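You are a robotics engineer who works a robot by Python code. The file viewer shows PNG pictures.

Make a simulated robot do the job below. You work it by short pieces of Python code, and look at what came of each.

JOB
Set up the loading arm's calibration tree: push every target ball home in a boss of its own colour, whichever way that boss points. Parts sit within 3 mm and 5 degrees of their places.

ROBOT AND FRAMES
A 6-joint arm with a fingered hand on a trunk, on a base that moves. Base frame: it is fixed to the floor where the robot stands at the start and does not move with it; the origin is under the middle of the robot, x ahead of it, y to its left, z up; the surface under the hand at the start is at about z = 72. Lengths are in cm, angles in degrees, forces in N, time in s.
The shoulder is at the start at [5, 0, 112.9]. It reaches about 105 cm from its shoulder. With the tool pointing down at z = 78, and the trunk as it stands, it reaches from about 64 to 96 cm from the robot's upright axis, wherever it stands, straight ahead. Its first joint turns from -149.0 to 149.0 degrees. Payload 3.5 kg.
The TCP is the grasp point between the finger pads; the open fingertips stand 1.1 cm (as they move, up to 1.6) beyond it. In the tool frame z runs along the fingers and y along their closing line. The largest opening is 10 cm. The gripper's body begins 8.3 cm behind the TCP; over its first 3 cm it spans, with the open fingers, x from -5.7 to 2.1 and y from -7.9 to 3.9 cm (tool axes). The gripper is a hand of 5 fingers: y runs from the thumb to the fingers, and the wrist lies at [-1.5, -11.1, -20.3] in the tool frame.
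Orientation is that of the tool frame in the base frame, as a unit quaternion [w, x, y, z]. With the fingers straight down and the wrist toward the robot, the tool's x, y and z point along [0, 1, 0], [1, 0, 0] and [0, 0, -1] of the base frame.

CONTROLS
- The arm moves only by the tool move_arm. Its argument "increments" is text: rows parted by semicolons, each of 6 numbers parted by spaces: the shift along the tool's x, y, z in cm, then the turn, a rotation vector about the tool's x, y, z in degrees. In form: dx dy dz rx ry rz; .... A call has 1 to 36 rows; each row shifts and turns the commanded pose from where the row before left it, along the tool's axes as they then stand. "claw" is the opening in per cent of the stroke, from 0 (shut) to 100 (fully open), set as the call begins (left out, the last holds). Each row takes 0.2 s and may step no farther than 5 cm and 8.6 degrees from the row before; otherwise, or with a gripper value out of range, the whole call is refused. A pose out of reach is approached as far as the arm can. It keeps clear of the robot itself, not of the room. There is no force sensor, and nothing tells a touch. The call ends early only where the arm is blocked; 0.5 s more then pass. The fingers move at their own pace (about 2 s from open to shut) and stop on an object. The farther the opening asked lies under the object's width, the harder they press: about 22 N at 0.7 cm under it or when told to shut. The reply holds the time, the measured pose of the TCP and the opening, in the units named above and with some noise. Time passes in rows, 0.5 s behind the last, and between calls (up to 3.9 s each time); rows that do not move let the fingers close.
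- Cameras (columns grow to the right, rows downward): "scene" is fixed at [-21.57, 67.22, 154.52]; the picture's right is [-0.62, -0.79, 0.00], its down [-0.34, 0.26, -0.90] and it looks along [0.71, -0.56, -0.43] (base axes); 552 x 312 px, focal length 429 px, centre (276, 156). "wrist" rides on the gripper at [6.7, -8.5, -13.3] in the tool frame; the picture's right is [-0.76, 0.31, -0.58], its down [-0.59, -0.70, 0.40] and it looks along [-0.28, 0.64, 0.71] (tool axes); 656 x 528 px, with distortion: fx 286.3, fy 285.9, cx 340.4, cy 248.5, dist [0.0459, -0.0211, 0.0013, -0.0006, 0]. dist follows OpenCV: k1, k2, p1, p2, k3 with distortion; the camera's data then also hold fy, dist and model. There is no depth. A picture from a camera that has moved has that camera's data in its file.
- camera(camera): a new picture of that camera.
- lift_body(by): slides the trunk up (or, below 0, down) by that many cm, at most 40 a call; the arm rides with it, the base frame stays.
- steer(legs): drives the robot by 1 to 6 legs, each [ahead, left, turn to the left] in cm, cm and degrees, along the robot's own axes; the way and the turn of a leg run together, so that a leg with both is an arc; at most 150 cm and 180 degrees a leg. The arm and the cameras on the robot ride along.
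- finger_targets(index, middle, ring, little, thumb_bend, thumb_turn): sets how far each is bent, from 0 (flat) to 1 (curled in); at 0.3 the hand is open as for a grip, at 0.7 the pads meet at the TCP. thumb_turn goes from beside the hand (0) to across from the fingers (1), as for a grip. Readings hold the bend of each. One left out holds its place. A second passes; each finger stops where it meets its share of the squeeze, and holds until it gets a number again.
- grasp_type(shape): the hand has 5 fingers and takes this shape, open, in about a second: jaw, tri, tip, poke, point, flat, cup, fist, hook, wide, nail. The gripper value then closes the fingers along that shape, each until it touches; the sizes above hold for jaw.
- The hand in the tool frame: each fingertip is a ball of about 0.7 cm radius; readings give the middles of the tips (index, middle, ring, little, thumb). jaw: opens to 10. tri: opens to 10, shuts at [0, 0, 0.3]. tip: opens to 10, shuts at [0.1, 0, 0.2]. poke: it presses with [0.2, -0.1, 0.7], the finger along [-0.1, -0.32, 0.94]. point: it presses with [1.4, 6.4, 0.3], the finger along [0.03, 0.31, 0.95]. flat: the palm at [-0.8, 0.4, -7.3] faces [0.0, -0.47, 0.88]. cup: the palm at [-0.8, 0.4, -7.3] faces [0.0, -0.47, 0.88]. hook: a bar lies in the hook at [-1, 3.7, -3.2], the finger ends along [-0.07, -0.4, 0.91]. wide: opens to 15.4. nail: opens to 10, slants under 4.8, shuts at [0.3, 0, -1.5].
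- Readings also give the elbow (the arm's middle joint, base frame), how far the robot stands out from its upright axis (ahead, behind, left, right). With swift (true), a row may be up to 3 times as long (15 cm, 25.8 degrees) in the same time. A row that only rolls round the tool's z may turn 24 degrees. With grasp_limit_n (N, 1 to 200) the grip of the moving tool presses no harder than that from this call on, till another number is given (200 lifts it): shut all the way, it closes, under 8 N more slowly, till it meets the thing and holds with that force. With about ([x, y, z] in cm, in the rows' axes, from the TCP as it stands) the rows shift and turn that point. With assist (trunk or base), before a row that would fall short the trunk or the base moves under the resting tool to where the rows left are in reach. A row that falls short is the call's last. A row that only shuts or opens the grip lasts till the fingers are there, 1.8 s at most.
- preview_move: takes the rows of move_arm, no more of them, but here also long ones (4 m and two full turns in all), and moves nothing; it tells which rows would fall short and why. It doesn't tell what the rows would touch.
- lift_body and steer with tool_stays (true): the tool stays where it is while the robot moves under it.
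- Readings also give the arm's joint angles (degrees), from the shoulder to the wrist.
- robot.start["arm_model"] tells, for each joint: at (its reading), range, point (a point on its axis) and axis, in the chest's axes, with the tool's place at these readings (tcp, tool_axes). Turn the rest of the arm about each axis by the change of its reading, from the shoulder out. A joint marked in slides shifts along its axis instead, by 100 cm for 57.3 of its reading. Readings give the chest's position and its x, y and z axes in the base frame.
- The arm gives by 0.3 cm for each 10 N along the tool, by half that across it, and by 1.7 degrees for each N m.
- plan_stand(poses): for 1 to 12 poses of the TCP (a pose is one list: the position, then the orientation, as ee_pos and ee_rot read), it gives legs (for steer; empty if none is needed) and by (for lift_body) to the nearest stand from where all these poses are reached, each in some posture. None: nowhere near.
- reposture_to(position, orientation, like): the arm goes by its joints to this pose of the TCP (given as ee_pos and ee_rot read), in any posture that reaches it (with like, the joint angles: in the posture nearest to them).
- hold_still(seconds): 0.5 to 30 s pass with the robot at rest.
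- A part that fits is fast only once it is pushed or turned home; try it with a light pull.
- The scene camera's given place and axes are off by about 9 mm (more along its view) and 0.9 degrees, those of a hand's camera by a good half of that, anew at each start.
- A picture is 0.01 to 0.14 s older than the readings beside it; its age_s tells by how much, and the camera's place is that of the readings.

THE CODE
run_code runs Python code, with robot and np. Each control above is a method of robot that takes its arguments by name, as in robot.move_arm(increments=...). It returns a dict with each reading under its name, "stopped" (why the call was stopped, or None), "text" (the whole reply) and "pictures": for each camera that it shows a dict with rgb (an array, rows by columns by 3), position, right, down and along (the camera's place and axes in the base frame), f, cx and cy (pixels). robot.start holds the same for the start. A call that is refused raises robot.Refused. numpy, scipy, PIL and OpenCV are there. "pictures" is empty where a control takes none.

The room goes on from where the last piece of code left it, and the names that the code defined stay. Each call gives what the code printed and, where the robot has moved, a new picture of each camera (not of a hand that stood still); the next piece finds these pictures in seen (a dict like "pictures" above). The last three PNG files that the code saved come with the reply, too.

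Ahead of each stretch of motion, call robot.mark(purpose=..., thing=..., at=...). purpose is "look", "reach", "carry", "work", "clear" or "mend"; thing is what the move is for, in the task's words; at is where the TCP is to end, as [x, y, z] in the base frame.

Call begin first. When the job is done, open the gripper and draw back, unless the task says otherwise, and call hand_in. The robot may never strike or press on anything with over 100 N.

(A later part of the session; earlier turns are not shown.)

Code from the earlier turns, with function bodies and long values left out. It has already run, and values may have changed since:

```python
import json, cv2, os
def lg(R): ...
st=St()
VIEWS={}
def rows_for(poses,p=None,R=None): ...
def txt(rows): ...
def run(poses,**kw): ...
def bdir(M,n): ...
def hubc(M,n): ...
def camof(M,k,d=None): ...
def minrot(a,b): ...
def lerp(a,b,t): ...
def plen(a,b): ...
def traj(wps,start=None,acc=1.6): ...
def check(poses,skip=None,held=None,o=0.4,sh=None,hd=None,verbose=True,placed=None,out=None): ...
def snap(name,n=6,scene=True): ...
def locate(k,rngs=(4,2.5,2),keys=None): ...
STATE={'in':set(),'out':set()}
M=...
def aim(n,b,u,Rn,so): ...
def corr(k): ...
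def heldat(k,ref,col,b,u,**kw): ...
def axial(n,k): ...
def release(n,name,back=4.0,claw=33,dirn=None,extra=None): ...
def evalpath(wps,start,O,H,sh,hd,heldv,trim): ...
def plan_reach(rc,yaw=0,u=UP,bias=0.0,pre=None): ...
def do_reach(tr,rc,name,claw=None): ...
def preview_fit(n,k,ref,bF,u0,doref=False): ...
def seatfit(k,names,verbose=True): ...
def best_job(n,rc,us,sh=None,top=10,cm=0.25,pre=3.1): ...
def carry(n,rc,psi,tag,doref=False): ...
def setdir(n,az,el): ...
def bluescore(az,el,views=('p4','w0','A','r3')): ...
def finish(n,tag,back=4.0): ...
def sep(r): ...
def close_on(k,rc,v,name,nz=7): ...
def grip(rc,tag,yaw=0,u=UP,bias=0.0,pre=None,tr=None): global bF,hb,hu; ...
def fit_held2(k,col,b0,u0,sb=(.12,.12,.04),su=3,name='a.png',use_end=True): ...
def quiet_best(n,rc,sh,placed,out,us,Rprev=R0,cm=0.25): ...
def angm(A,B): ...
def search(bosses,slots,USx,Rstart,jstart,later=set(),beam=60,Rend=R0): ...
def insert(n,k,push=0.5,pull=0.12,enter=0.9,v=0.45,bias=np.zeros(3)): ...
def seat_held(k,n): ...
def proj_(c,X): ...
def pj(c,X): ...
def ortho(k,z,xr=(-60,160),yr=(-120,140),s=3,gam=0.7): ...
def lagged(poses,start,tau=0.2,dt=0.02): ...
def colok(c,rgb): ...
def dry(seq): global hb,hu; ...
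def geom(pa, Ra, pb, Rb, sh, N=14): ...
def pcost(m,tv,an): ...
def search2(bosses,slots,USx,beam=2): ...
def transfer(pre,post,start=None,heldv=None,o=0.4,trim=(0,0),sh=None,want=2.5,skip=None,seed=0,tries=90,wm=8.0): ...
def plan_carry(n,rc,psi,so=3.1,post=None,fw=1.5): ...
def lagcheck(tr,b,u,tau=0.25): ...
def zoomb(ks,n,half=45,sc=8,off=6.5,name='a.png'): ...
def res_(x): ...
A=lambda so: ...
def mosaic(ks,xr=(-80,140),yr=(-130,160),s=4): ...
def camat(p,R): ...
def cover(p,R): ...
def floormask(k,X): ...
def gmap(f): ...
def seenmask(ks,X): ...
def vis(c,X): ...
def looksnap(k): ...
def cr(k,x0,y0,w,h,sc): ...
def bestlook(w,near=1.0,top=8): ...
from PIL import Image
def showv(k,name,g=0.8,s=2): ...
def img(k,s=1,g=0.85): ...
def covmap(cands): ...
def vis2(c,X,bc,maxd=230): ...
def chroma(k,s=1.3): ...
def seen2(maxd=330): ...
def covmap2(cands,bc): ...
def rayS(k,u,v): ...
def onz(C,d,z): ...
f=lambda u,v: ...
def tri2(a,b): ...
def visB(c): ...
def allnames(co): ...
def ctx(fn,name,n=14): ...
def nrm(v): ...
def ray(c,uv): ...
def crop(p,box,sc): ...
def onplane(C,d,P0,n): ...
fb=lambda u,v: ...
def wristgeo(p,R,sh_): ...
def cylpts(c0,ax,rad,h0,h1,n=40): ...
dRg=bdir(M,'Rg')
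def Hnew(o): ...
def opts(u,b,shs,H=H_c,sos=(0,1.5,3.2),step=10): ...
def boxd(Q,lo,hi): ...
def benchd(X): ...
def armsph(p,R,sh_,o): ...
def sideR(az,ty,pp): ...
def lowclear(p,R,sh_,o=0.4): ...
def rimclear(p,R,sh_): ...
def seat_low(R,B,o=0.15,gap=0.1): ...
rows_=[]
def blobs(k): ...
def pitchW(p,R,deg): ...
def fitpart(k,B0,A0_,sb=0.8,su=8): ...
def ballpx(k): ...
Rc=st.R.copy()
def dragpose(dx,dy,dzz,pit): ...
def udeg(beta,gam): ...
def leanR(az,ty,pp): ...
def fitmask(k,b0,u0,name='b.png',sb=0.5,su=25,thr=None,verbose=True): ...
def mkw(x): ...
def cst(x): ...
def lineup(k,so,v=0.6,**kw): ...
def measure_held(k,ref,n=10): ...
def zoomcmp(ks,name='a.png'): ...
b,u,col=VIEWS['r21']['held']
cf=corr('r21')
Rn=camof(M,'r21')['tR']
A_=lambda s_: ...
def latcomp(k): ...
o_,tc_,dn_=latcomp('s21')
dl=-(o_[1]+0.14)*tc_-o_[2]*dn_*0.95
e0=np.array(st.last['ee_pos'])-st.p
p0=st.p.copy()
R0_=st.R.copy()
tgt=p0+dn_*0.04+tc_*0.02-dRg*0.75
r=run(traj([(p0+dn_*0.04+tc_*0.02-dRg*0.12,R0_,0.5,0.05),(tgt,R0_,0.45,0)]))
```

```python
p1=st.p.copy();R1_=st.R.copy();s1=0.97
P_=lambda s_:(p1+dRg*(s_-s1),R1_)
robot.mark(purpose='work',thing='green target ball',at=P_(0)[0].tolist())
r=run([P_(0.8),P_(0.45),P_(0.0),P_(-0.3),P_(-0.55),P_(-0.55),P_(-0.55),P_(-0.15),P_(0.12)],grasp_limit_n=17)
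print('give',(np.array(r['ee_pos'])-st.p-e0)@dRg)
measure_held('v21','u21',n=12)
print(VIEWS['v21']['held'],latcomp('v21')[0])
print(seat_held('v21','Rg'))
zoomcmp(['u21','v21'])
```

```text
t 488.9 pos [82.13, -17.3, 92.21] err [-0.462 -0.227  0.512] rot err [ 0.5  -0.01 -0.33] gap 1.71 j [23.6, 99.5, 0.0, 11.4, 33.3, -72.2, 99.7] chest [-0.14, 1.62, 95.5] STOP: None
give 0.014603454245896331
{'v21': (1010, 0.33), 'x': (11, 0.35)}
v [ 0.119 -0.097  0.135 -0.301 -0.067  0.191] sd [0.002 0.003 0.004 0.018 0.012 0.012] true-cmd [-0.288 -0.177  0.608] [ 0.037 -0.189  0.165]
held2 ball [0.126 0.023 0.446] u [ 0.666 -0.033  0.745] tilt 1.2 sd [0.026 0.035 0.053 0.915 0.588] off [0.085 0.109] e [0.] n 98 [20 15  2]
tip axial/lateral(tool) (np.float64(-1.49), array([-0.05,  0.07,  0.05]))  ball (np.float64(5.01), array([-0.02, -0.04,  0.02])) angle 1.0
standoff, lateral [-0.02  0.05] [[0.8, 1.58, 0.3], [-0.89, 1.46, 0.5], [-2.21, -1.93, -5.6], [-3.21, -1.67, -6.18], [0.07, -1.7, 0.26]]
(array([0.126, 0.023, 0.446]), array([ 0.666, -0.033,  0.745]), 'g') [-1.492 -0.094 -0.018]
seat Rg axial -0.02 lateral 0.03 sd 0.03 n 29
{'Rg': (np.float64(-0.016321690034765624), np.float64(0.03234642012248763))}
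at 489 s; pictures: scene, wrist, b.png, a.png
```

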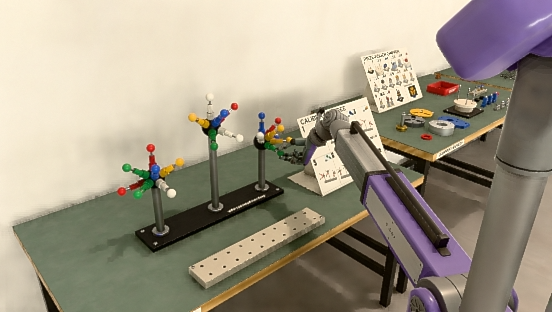

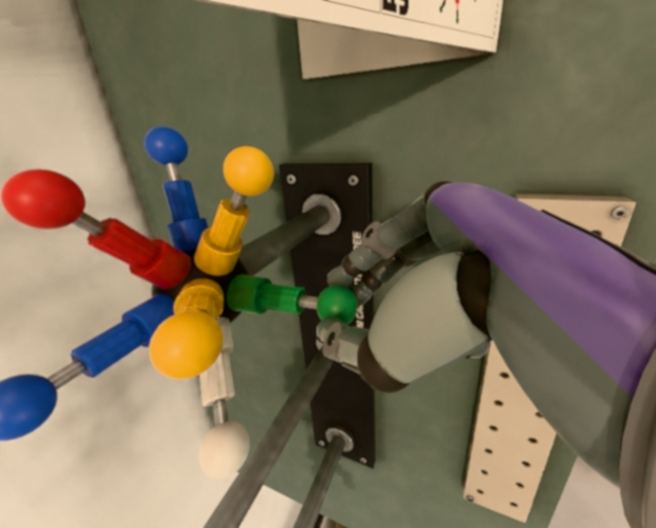

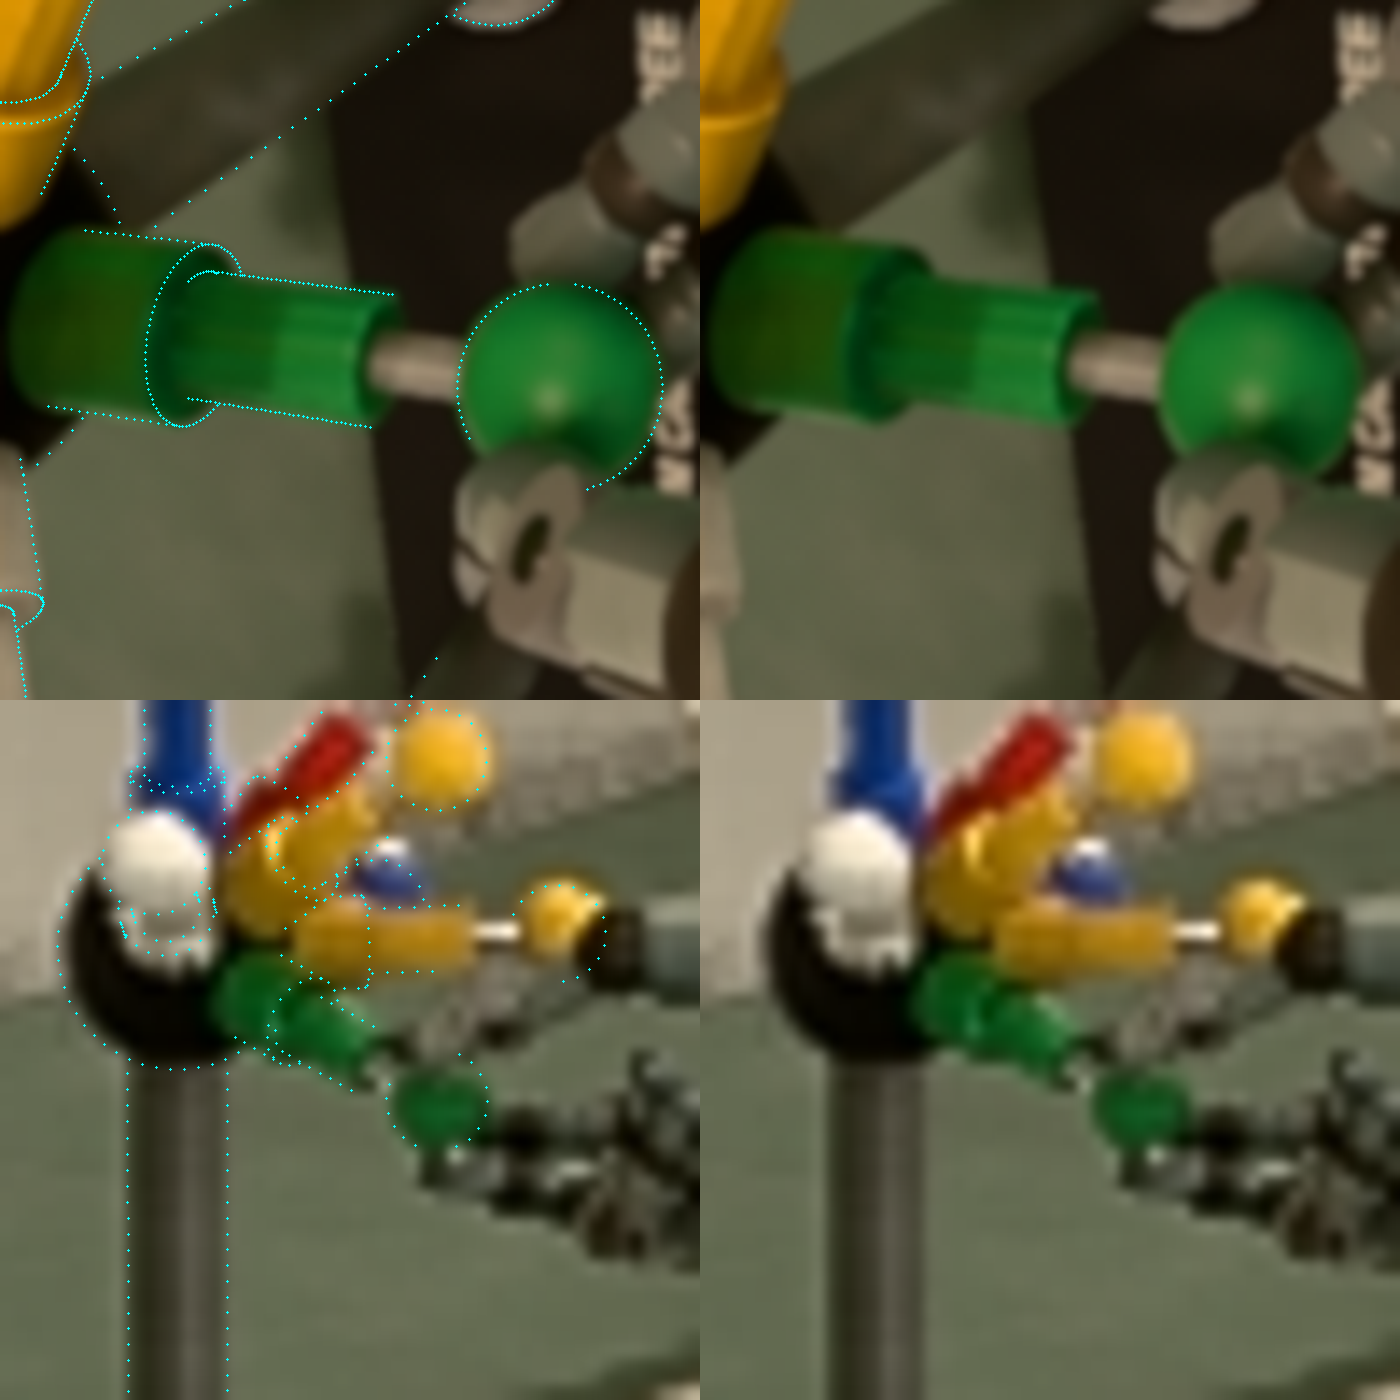

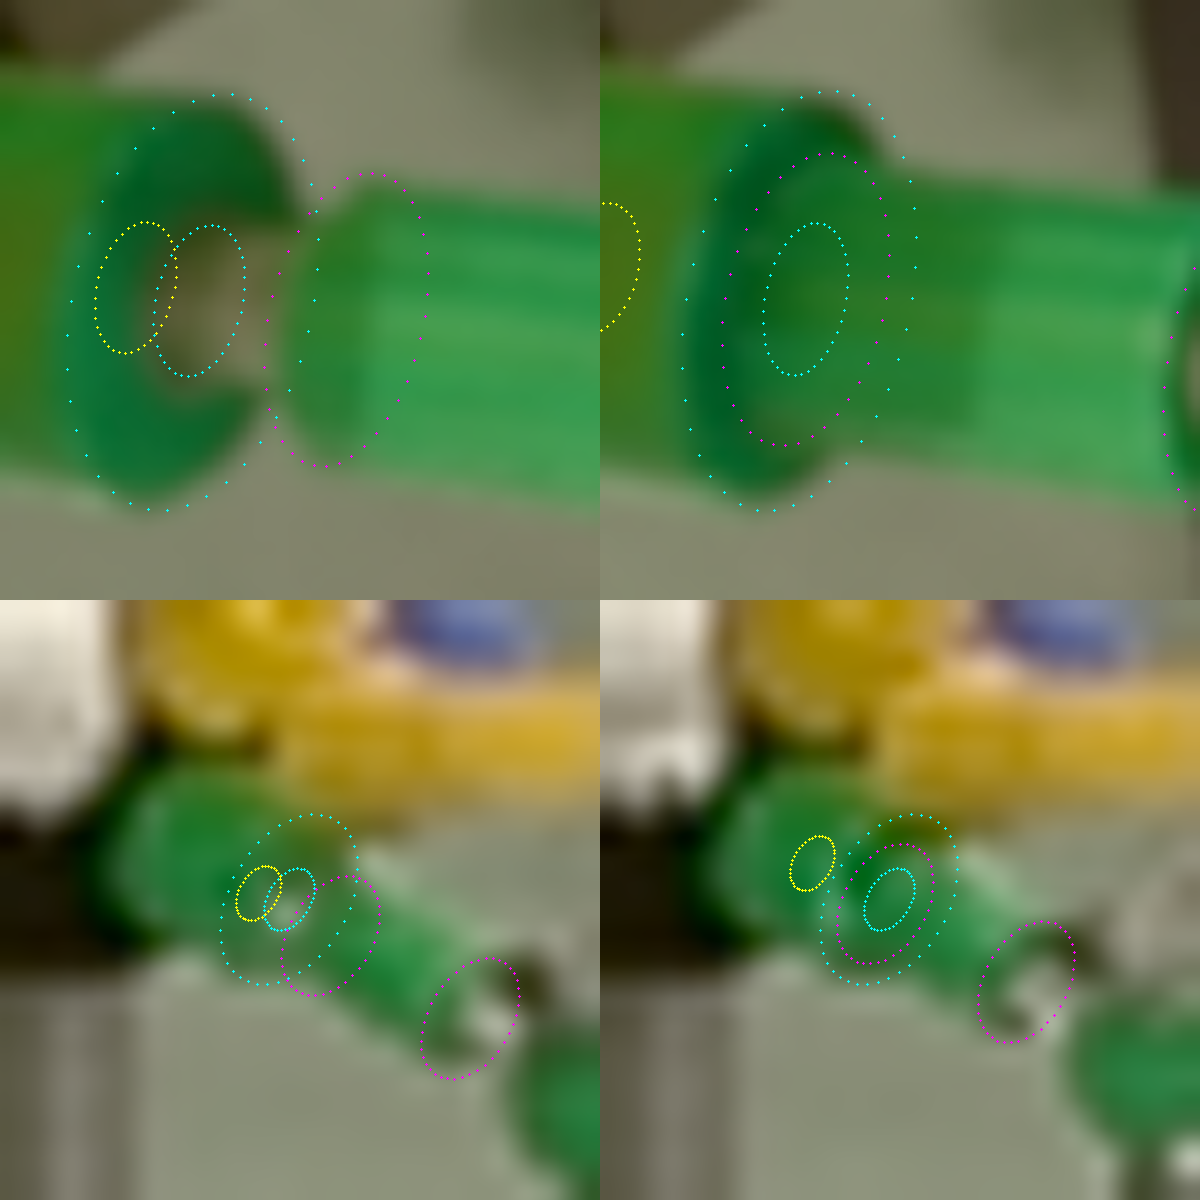

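```python
print(release('Rg','z21',back=4.0,claw=36))
```

```text
rows 3 clear [ 5.17 10.65 13.27] @ [0 0 2] held 9.0 @ 0 jm 38.7 @ 2 dj [1. 0. 0. 1. 0. 0. 1.] end [ 25.  99.   0.  10.  34. -73.  99.]
t 491.1 pos [77.95, -17.52, 91.79] err [-0.668 -0.127  0.416] rot err [ 0.5  -0.01 -0.33] gap 3.91 j [25.3, 99.7, 0.0, 9.3, 34.0, -73.2, 98.3] chest [-0.17, 1.64, 95.49] STOP: None
[[0.77, 2.51, 0.37], [-0.88, 2.5, 0.34], [-2.46, -1.65, -4.14], [-3.33, -1.55, -4.91], [-0.05, -2.77, 0.14]]
{'z21': (1019, 0.32), 'x': (11, 0.35)}
v [ 0.15  -0.075  0.135 -0.342 -0.058  0.274] sd [0.003 0.004 0.006 0.019 0.012 0.014] true-cmd [-0.472 -0.105  0.502] [ 0.069 -0.111  0.125]
seat Rg axial -0.02 lateral 0.03 sd 0.04 n 90
(np.float64(-0.022050693837598615), np.float64(0.02620422920590531))
at 491 s; pictures: scene, wrist, a.png
```

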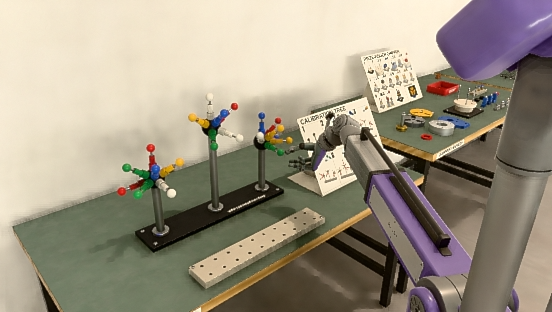

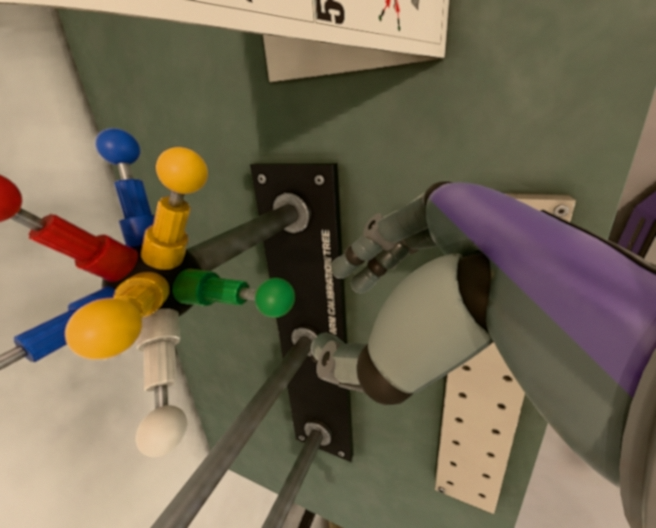

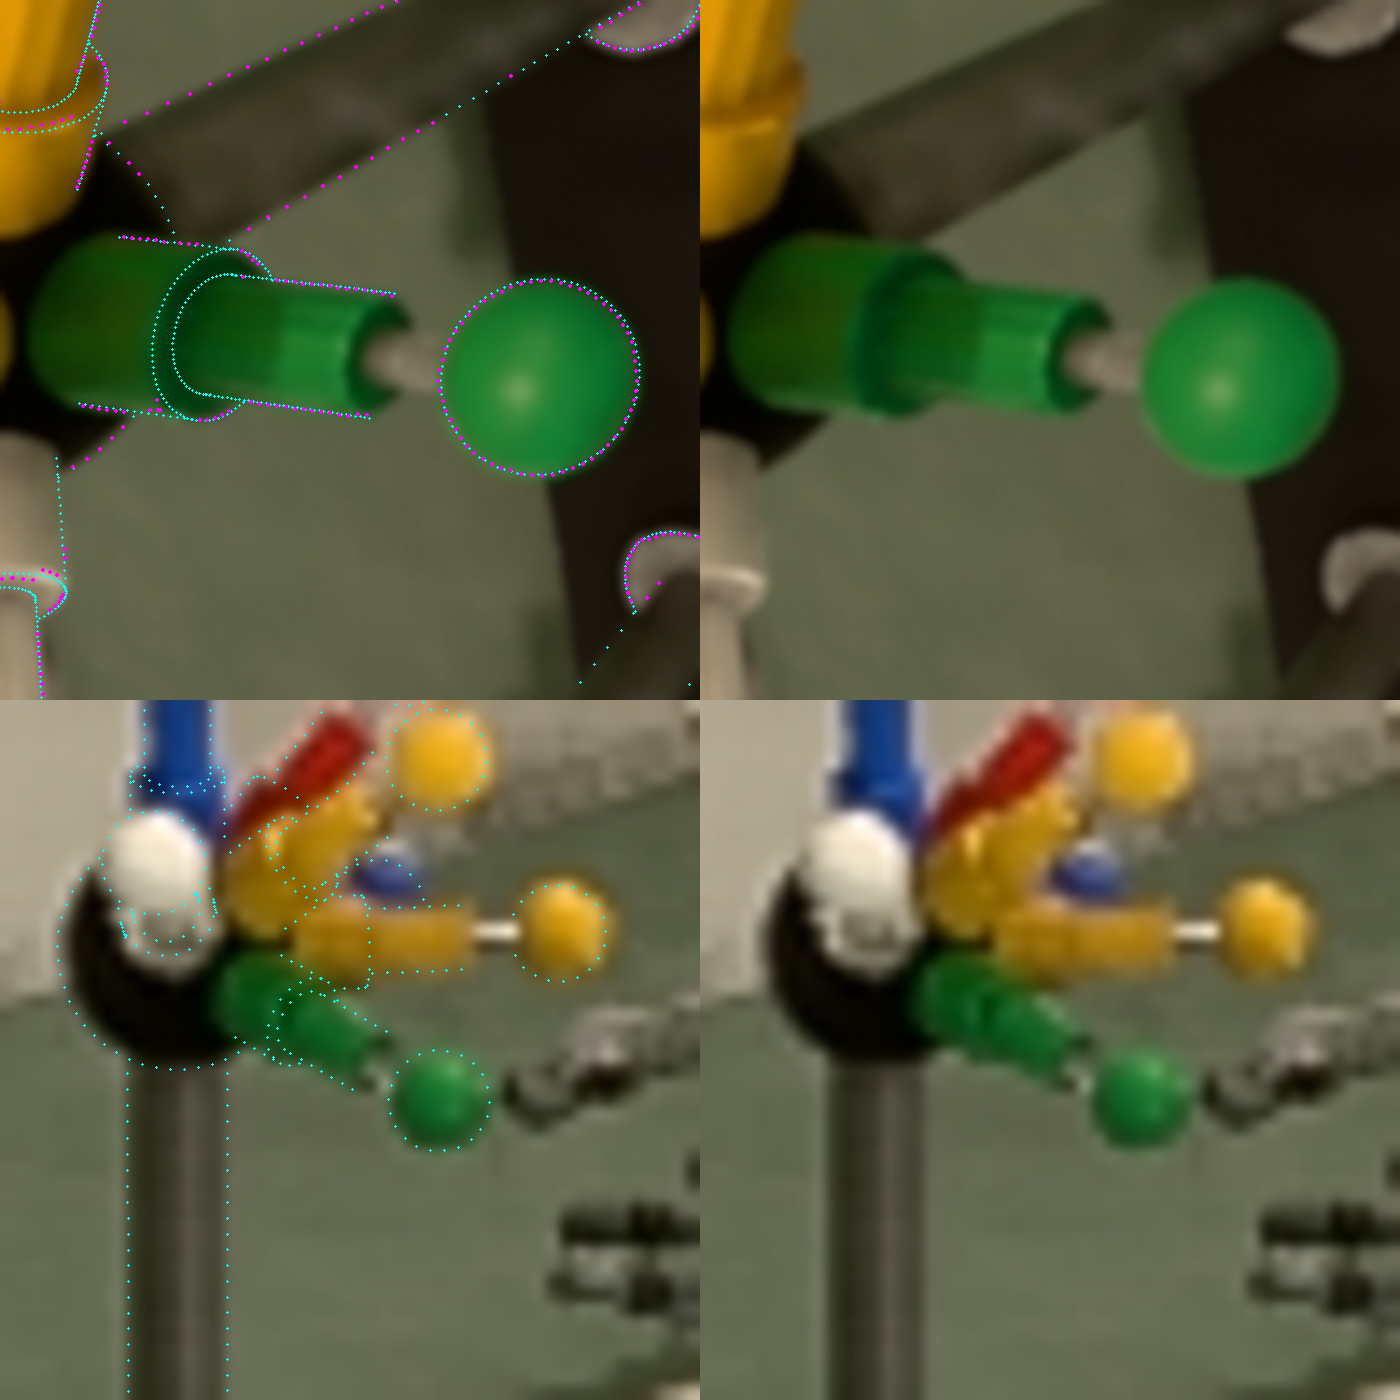

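```python
from scipy.spatial.transform import Rotation as Rot_
print(st.last['elbow'],sorted(STATE['in']),len(STATE['in']))
camt=np.array([6.7,-8.5,-13.3]);alt=np.array([-0.28,0.64,0.71]);alt/=np.linalg.norm(alt)
pE=np.array([64,-14,102.]);ctr=(hubc(M,'Rg')+hubc(M,'Lg0'))/2+np.array([0,0,3])
RE=st.R.copy()
for _ in range(4):
    w_=ctr-(pE+RE@camt);w_/=np.linalg.norm(w_);RE=minrot(RE@alt,w_)@RE
rv=Rot_.from_matrix(RE@st.R.T).as_rotvec();print(np.degrees(np.linalg.norm(rv)),ctr)
RE=Rot_.from_rotvec(rv*0.6).as_matrix()@st.R
trE=traj([(st.p+dRg*3,st.R,3.0,2.0),(pE,RE,4.0,0)])
check(trE)
rows_,_,_=rows_for(trE)
print(robot.preview_move(increments=txt(rows_))['text'])
cp_=pE+RE@camt;Rc=np.array([[-0.76,0.31,-0.58],[-0.59,-0.70,0.40],[-0.28,0.64,0.71]])@RE.T
for n_ in sorted(STATE['in']):
    q=Rc@(hubc(M,n_)+bdir(M,n_)*9.5-cp_);print(n_,np.round([340+286*q[0]/q[2],248+286*q[1]/q[2]]),end='; ')
```

```text
[52.85, -21.77, 104.55] ['Lb', 'Lg0', 'Lg1', 'Lr0', 'Lr1', 'Lw', 'Ly', 'Mb', 'Mg', 'Mr', 'Mw0', 'Mw1', 'My', 'Rb0', 'Rb1', 'Rg', 'Rr', 'Rw', 'Ry0', 'Ry1'] 20
50.70926953720556 [90.889  4.629 95.987]
Traceback (most recent call last):
  File "code249", line 10, in <module>
    trE=traj([(st.p+dRg*3,st.R,3.0,2.0),(pE,RE,4.0,0)])
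TypeError: 'numpy.ndarray' object is not callable
at 491 s; pictures: none, as the robot has not moved
```

```python
import dis
mine=['camt','alt','pE','ctr','RE','w_','rv','Rot_']
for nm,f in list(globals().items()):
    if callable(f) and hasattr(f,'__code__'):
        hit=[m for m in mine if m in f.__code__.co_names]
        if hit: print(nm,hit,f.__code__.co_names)
for f in (plen,lerp,rows_for):
    print(f.__name__);print(' '.join((str(i.argval) if i.argval is not None else i.opname) for i in dis.get_instructions(f) if i.opname not in('RESUME','PUSH_NULL','PRECALL','CACHE')))
```

```text
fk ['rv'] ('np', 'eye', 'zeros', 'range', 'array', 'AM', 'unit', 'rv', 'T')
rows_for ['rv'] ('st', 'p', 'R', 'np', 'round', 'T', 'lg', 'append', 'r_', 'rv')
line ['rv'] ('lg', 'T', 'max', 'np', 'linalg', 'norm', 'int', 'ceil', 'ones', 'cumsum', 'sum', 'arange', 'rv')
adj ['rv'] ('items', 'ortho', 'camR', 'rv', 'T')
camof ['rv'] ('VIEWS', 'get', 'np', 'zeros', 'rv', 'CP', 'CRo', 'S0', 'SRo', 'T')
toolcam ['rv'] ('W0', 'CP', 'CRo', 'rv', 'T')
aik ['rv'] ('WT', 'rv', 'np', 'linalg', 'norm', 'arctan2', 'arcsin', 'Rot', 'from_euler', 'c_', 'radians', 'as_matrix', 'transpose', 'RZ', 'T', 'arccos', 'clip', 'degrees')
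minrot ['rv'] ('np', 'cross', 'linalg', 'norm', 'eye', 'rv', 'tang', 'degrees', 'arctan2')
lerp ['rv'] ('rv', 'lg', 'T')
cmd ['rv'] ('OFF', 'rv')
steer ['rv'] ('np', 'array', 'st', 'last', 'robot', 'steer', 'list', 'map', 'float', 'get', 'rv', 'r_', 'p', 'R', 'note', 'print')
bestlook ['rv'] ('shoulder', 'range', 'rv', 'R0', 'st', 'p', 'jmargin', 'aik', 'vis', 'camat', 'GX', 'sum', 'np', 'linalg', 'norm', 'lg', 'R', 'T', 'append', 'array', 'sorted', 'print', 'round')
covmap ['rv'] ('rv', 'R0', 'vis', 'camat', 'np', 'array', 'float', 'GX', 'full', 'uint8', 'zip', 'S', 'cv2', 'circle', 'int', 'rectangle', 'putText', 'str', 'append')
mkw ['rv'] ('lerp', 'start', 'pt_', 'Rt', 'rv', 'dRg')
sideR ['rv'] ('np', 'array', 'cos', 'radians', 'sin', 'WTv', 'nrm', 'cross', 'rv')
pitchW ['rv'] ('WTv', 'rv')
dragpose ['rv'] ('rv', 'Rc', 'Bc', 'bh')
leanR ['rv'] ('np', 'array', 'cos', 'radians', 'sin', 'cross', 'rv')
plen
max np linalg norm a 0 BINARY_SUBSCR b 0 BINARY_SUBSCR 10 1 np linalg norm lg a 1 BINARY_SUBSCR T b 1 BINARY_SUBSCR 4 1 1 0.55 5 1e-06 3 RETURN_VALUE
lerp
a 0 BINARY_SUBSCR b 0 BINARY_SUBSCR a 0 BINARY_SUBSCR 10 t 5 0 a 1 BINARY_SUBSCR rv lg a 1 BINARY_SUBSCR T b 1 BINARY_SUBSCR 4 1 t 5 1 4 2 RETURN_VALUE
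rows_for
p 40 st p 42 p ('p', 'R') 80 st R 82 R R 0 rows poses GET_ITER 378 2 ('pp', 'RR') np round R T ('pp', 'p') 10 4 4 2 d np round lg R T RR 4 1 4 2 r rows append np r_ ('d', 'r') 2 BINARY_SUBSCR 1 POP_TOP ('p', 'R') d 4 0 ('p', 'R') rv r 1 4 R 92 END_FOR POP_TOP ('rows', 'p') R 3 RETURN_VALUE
at 491 s; pictures: none, as the robot has not moved
```

```python
rvE=rv.copy()
def rv(v): return Rot_.from_rotvec(np.radians(np.asarray(v,float))).as_matrix()
print('test',np.abs(rv(lg(st.R))-st.R).max(),latcomp('v21')[0])
RE=Rot_.from_rotvec(rvE*0.6).as_matrix()@st.R
trE=traj([(st.p+dRg*3,st.R,3.0,2.0),(pE,RE,4.0,0)])
check(trE)
rows_,_,_=rows_for(trE)
print(robot.preview_move(increments=txt(rows_))['text'])
cpE=pE+RE@camt;RcE=np.array([[-0.76,0.31,-0.58],[-0.59,-0.70,0.40],[-0.28,0.64,0.71]])@RE.T
for n_ in sorted(STATE['in']):
    q_=RcE@(hubc(M,n_)+bdir(M,n_)*9.5-cpE);print(n_,np.round([340+286*q_[0]/q_[2],248+286*q_[1]/q_[2]]),end='; ')
print();print('wrist',pE+RE@np.array([-1.5,-11.1,-20.3]),'cam',cpE)
```

```text
test 9.992007221626409e-16 [-1.492 -0.094 -0.018]
rows 7 clear [ 3.34 12.4  13.17] @ [0 0 0] held 9.0 @ 0 jm -1.3 @ 6 dj [2. 1. 0. 2. 7. 2. 1.] end [ 33. 102.   0.  -0.  64. -67.  93.]
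would fall short: row 7 (row 7: joint 3 at its end (1 is at the shoulder); short by 1.3 cm and 2.0 degrees; the last pose is in reach with the trunk moved by -5.0 cm; with assist the robot looks for a place from which the rows are in reach)
fingertips at the last pose, as now bent (base frame): [[65.3, -14.9, 100.4], [64.3, -13.5, 99.8], [58.5, -14.6, 101.7], [57.4, -14.4, 101.2], [62.4, -13.8, 104.8]]
Lb [331. 396.]; Lg0 [319. 387.]; Lg1 [355. 382.]; Lr0 [294. 382.]; Lr1 [339. 359.]; Lw [363. 369.]; Ly [317. 366.]; Mb [218. 372.]; Mg [289. 348.]; Mr [180. 312.]; Mw0 [179. 361.]; Mw1 [263. 306.]; My [235. 377.]; Rb0 [165. 190.]; Rb1 [207.  81.]; Rg [276. 156.]; Rr [157. 113.]; Rw [236. 220.]; Ry0 [197. 161.]; Ry1 [221.  87.]; 
wrist [ 43.442 -24.067 105.684] cam [ 53.996 -26.568 108.   ]
at 491 s; pictures: scene, wrist
```

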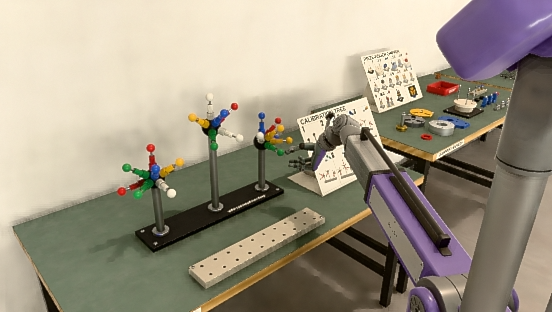

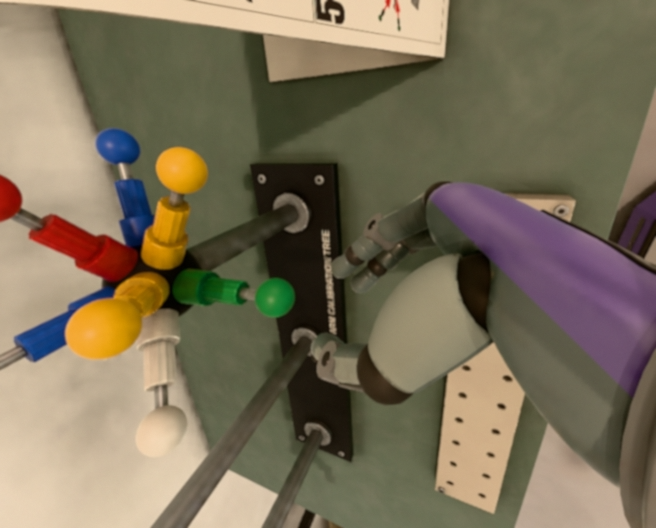

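```python
pE=np.array([65.,-22,107]);RE=Rot_.from_rotvec(rvE*0.5).as_matrix()@st.R
trE=traj([(st.p+dRg*3,st.R,3.0,2.0),(pE,RE,4.0,0)])
check(trE)
rows_,_,_=rows_for(trE)
pv=robot.preview_move(increments=txt(rows_))['text'];print(pv)
if 'would fall short' not in pv:
    robot.mark(purpose='clear',thing='calibration tree',at=pE.tolist())
    r=run(trE,claw=100,grasp_limit_n=200)
    print(r['fingertips'])
    snap('fin',14);locate('fin',rngs=(8,5,3,2))
    names=sorted(STATE['in'])
    print('wrist');o1=seatfit('fin',names)
    print('scene');o2=seatfit('fin_s',names)
```

```text
rows 8 clear [ 3.27 12.36 13.18] @ [0 0 0] held 9.0 @ 0 jm 21.4 @ 7 dj [3. 2. 0. 1. 5. 1. 1.] end [ 40. 108.   0.   4.  60. -77.  95.]
every row is in reach
fingertips at the last pose, as now bent (base frame): [[66.1, -23.0, 105.4], [65.1, -21.6, 104.7], [59.4, -22.7, 107.1], [58.3, -22.5, 106.6], [63.6, -21.7, 109.8]]
t 493.7 pos [64.38, -22.28, 107.45] err [-0.62 -0.28  0.45] rot err [ 0.39 -0.2  -0.45] gap 9.88 j [40.2, 108.6, 0.0, 3.9, 60.7, -77.9, 94.9] chest [-0.2, 1.62, 95.49] STOP: None
[[0.87, 5.6, 0.0], [-0.89, 5.74, 0.44], [-2.46, -1.65, -4.14], [-3.33, -1.55, -4.91], [-0.04, -5.77, 0.25]]
{'fin': (617, 0.16), 'x': (11, 0.35)}
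v [ 0.021 -0.003  0.126 -0.229 -0.058  0.226] sd [0.017 0.023 0.016 0.042 0.027 0.023] true-cmd [-0.515 -0.216  0.486] [-0.179 -0.226  0.246]
wrist
seat Mb axial 0.00 lateral 0.03 sd 0.06 n 40
seat Mg axial 0.05 lateral 0.01 sd 0.06 n 34
seat Mr axial 0.06 lateral 0.02 sd 0.08 n 44
seat Mw0 axial 0.01 lateral 0.01 sd 0.09 n 16
seat Mw1 axial 0.07 lateral 0.03 sd 0.12 n 30
seat My axial 0.04 lateral 0.00 sd 0.09 n 13
seat Rb0 axial 0.00 lateral 0.00 sd 0.04 n 46
seat Rb1 axial 0.03 lateral 0.05 sd 0.05 n 39
seat Rg axial 0.05 lateral 0.00 sd 0.10 n 47
seat Rr axial 0.01 lateral 0.00 sd 0.04 n 48
seat Rw axial 0.10 lateral 0.01 sd 0.08 n 37
seat Ry0 axial -0.08 lateral 0.05 sd 0.18 n 46
seat Ry1 axial 0.01 lateral 0.02 sd 0.06 n 49
scene
seat Lb axial 0.03 lateral 0.00 sd 0.33 n 20
seat Lg0 axial 0.01 lateral 0.00 sd 0.12 n 22
seat Lg1 axial -0.18 lateral 0.02 sd 0.19 n 21
seat Lr0 axial 0.05 lateral 0.01 sd 0.11 n 22
seat Lr1 axial -0.01 lateral 0.00 sd 0.11 n 20
seat Lw axial 0.08 lateral 0.00 sd 0.16 n 22
seat Ly axial 0.07 lateral 0.00 sd 0.12 n 22
seat Mb axial 0.05 lateral 0.02 sd 0.20 n 21
seat Mg axial -0.02 lateral 0.01 sd 0.20 n 17
seat Mr axial 0.03 lateral 0.00 sd 0.12 n 19
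seat Mw0 axial 0.10 lateral 0.00 sd 0.14 n 21
seat Mw1 axial 0.01 lateral 0.01 sd 0.13 n 20
seat My axial 0.04 lateral 0.02 sd 0.17 n 21
seat Rb0 axial 0.03 lateral 0.00 sd 0.14 n 18
seat Rg axial -0.03 lateral 0.02 sd 0.18 n 18
seat Rr axial 0.02 lateral 0.00 sd 0.16 n 16
seat Rw axial -0.32 lateral 0.02 sd 0.41 n 19
seat Ry0 axial 0.15 lateral 0.01 sd 0.17 n 18
seat Ry1 axial 0.11 lateral 0.01 sd 0.18 n 15
at 494 s; pictures: scene, wrist
```

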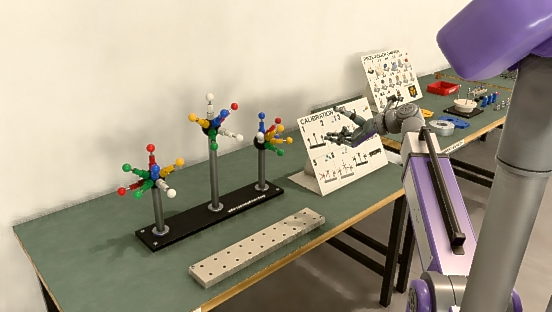

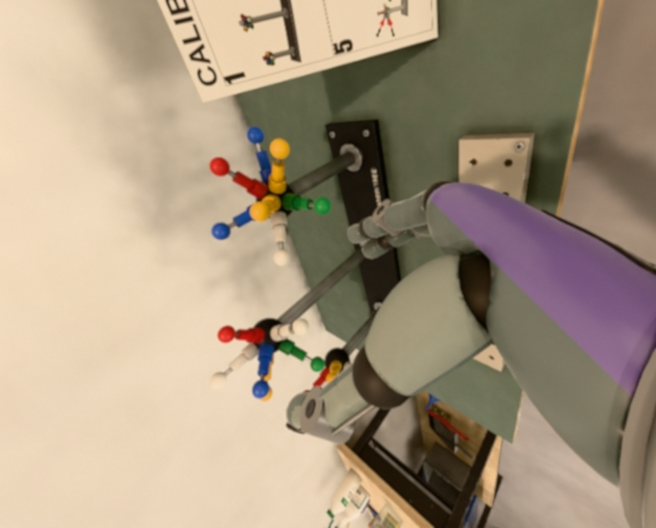

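```python
im0_=np.array(robot.start['pictures']['scene']['rgb']).astype(np.uint8);im1_=np.clip(VIEWS['fin_s']['rgb'],0,255).astype(np.uint8)
def up_(im,x0,y0,x1,y1,s): return cv2.resize(im[y0:y1,x0:x1],None,fx=s,fy=s,interpolation=cv2.INTER_CUBIC)
Image.fromarray(up_(im1_,105,85,305,215,8)).save('a.png')
Image.fromarray(np.vstack([up_(im0_,0,40,552,312,2.5),up_(im1_,0,40,552,312,2.5)])).save('b.png')
imw_=np.clip(VIEWS['fin']['rgb'],0,255).astype(np.uint8)
Image.fromarray(up_(imw_,195,115,365,410,4)).save('c.png')
```

```text
at 494 s; pictures: a.png, b.png, c.png
```

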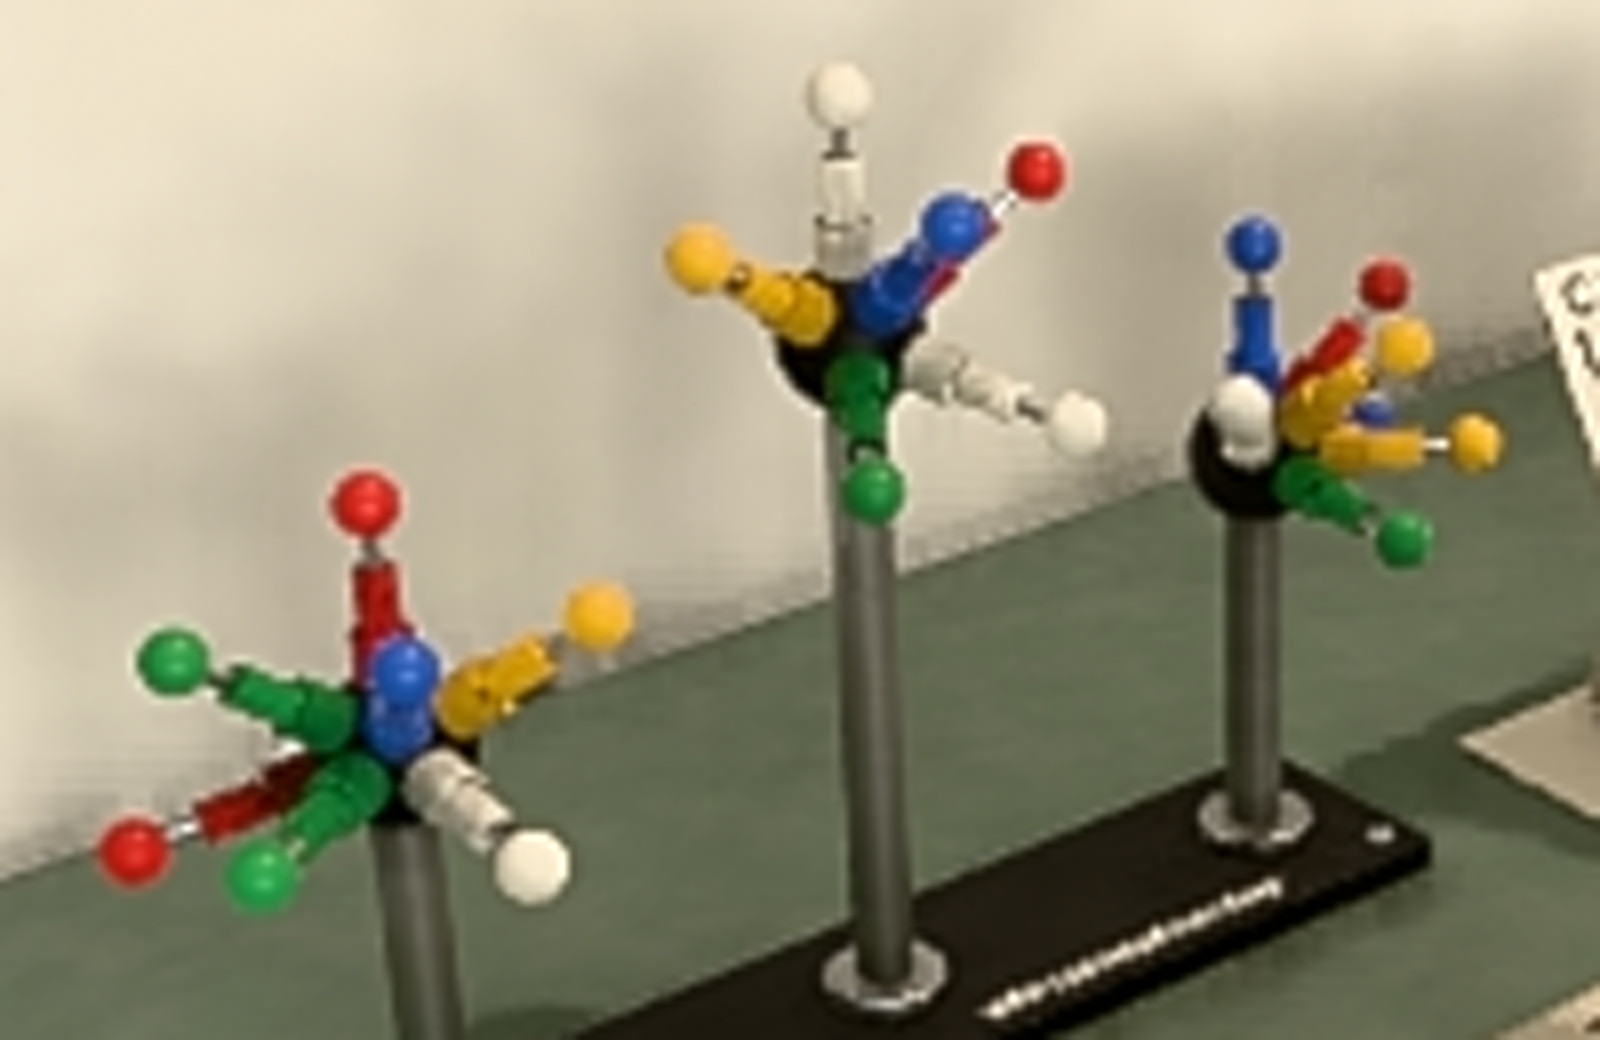

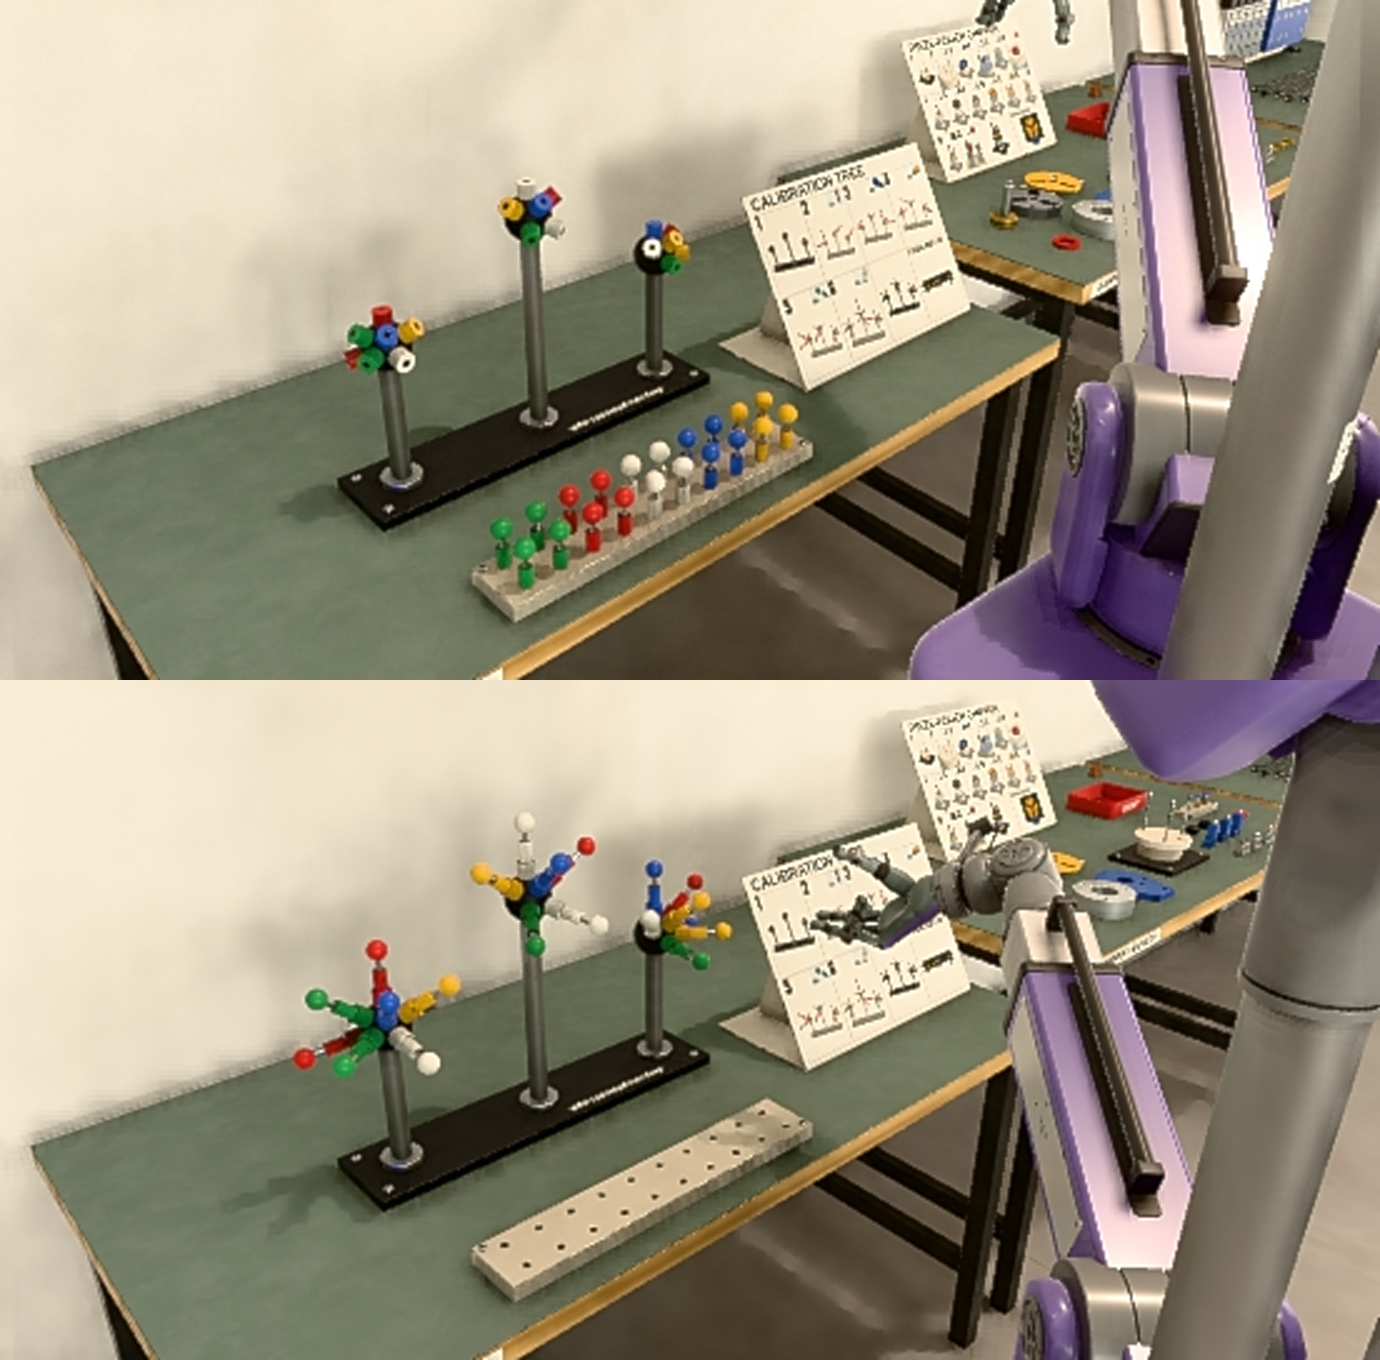

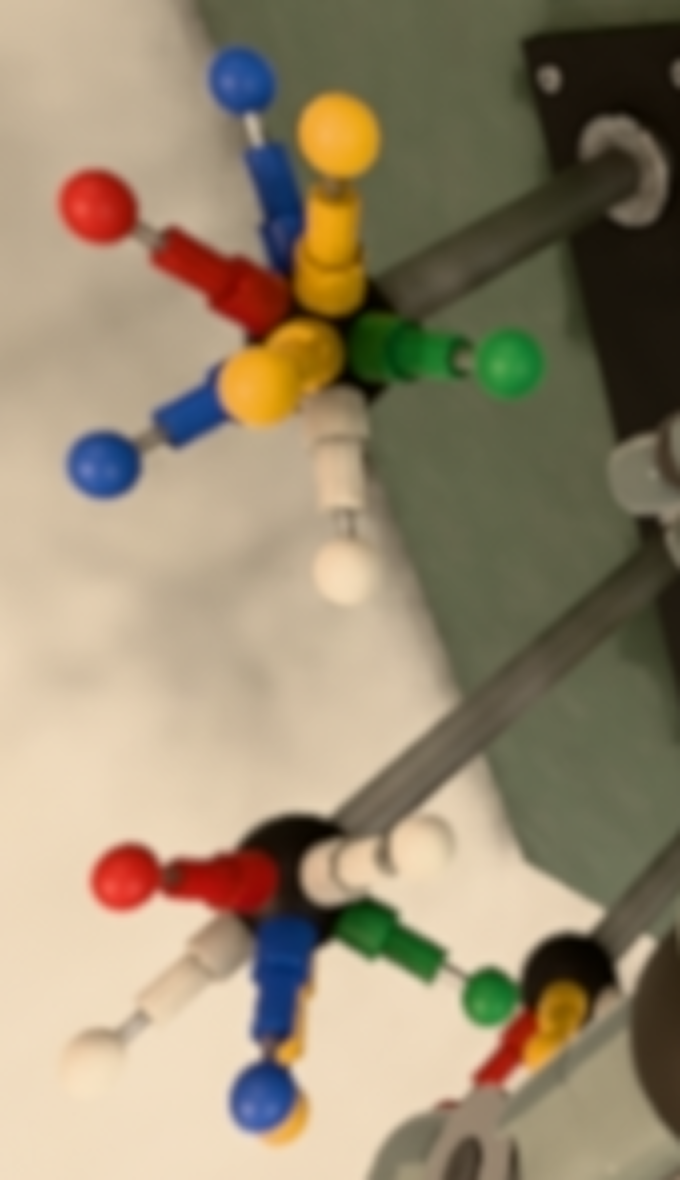

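Request:
hand_in()

```text
Handed in.
```

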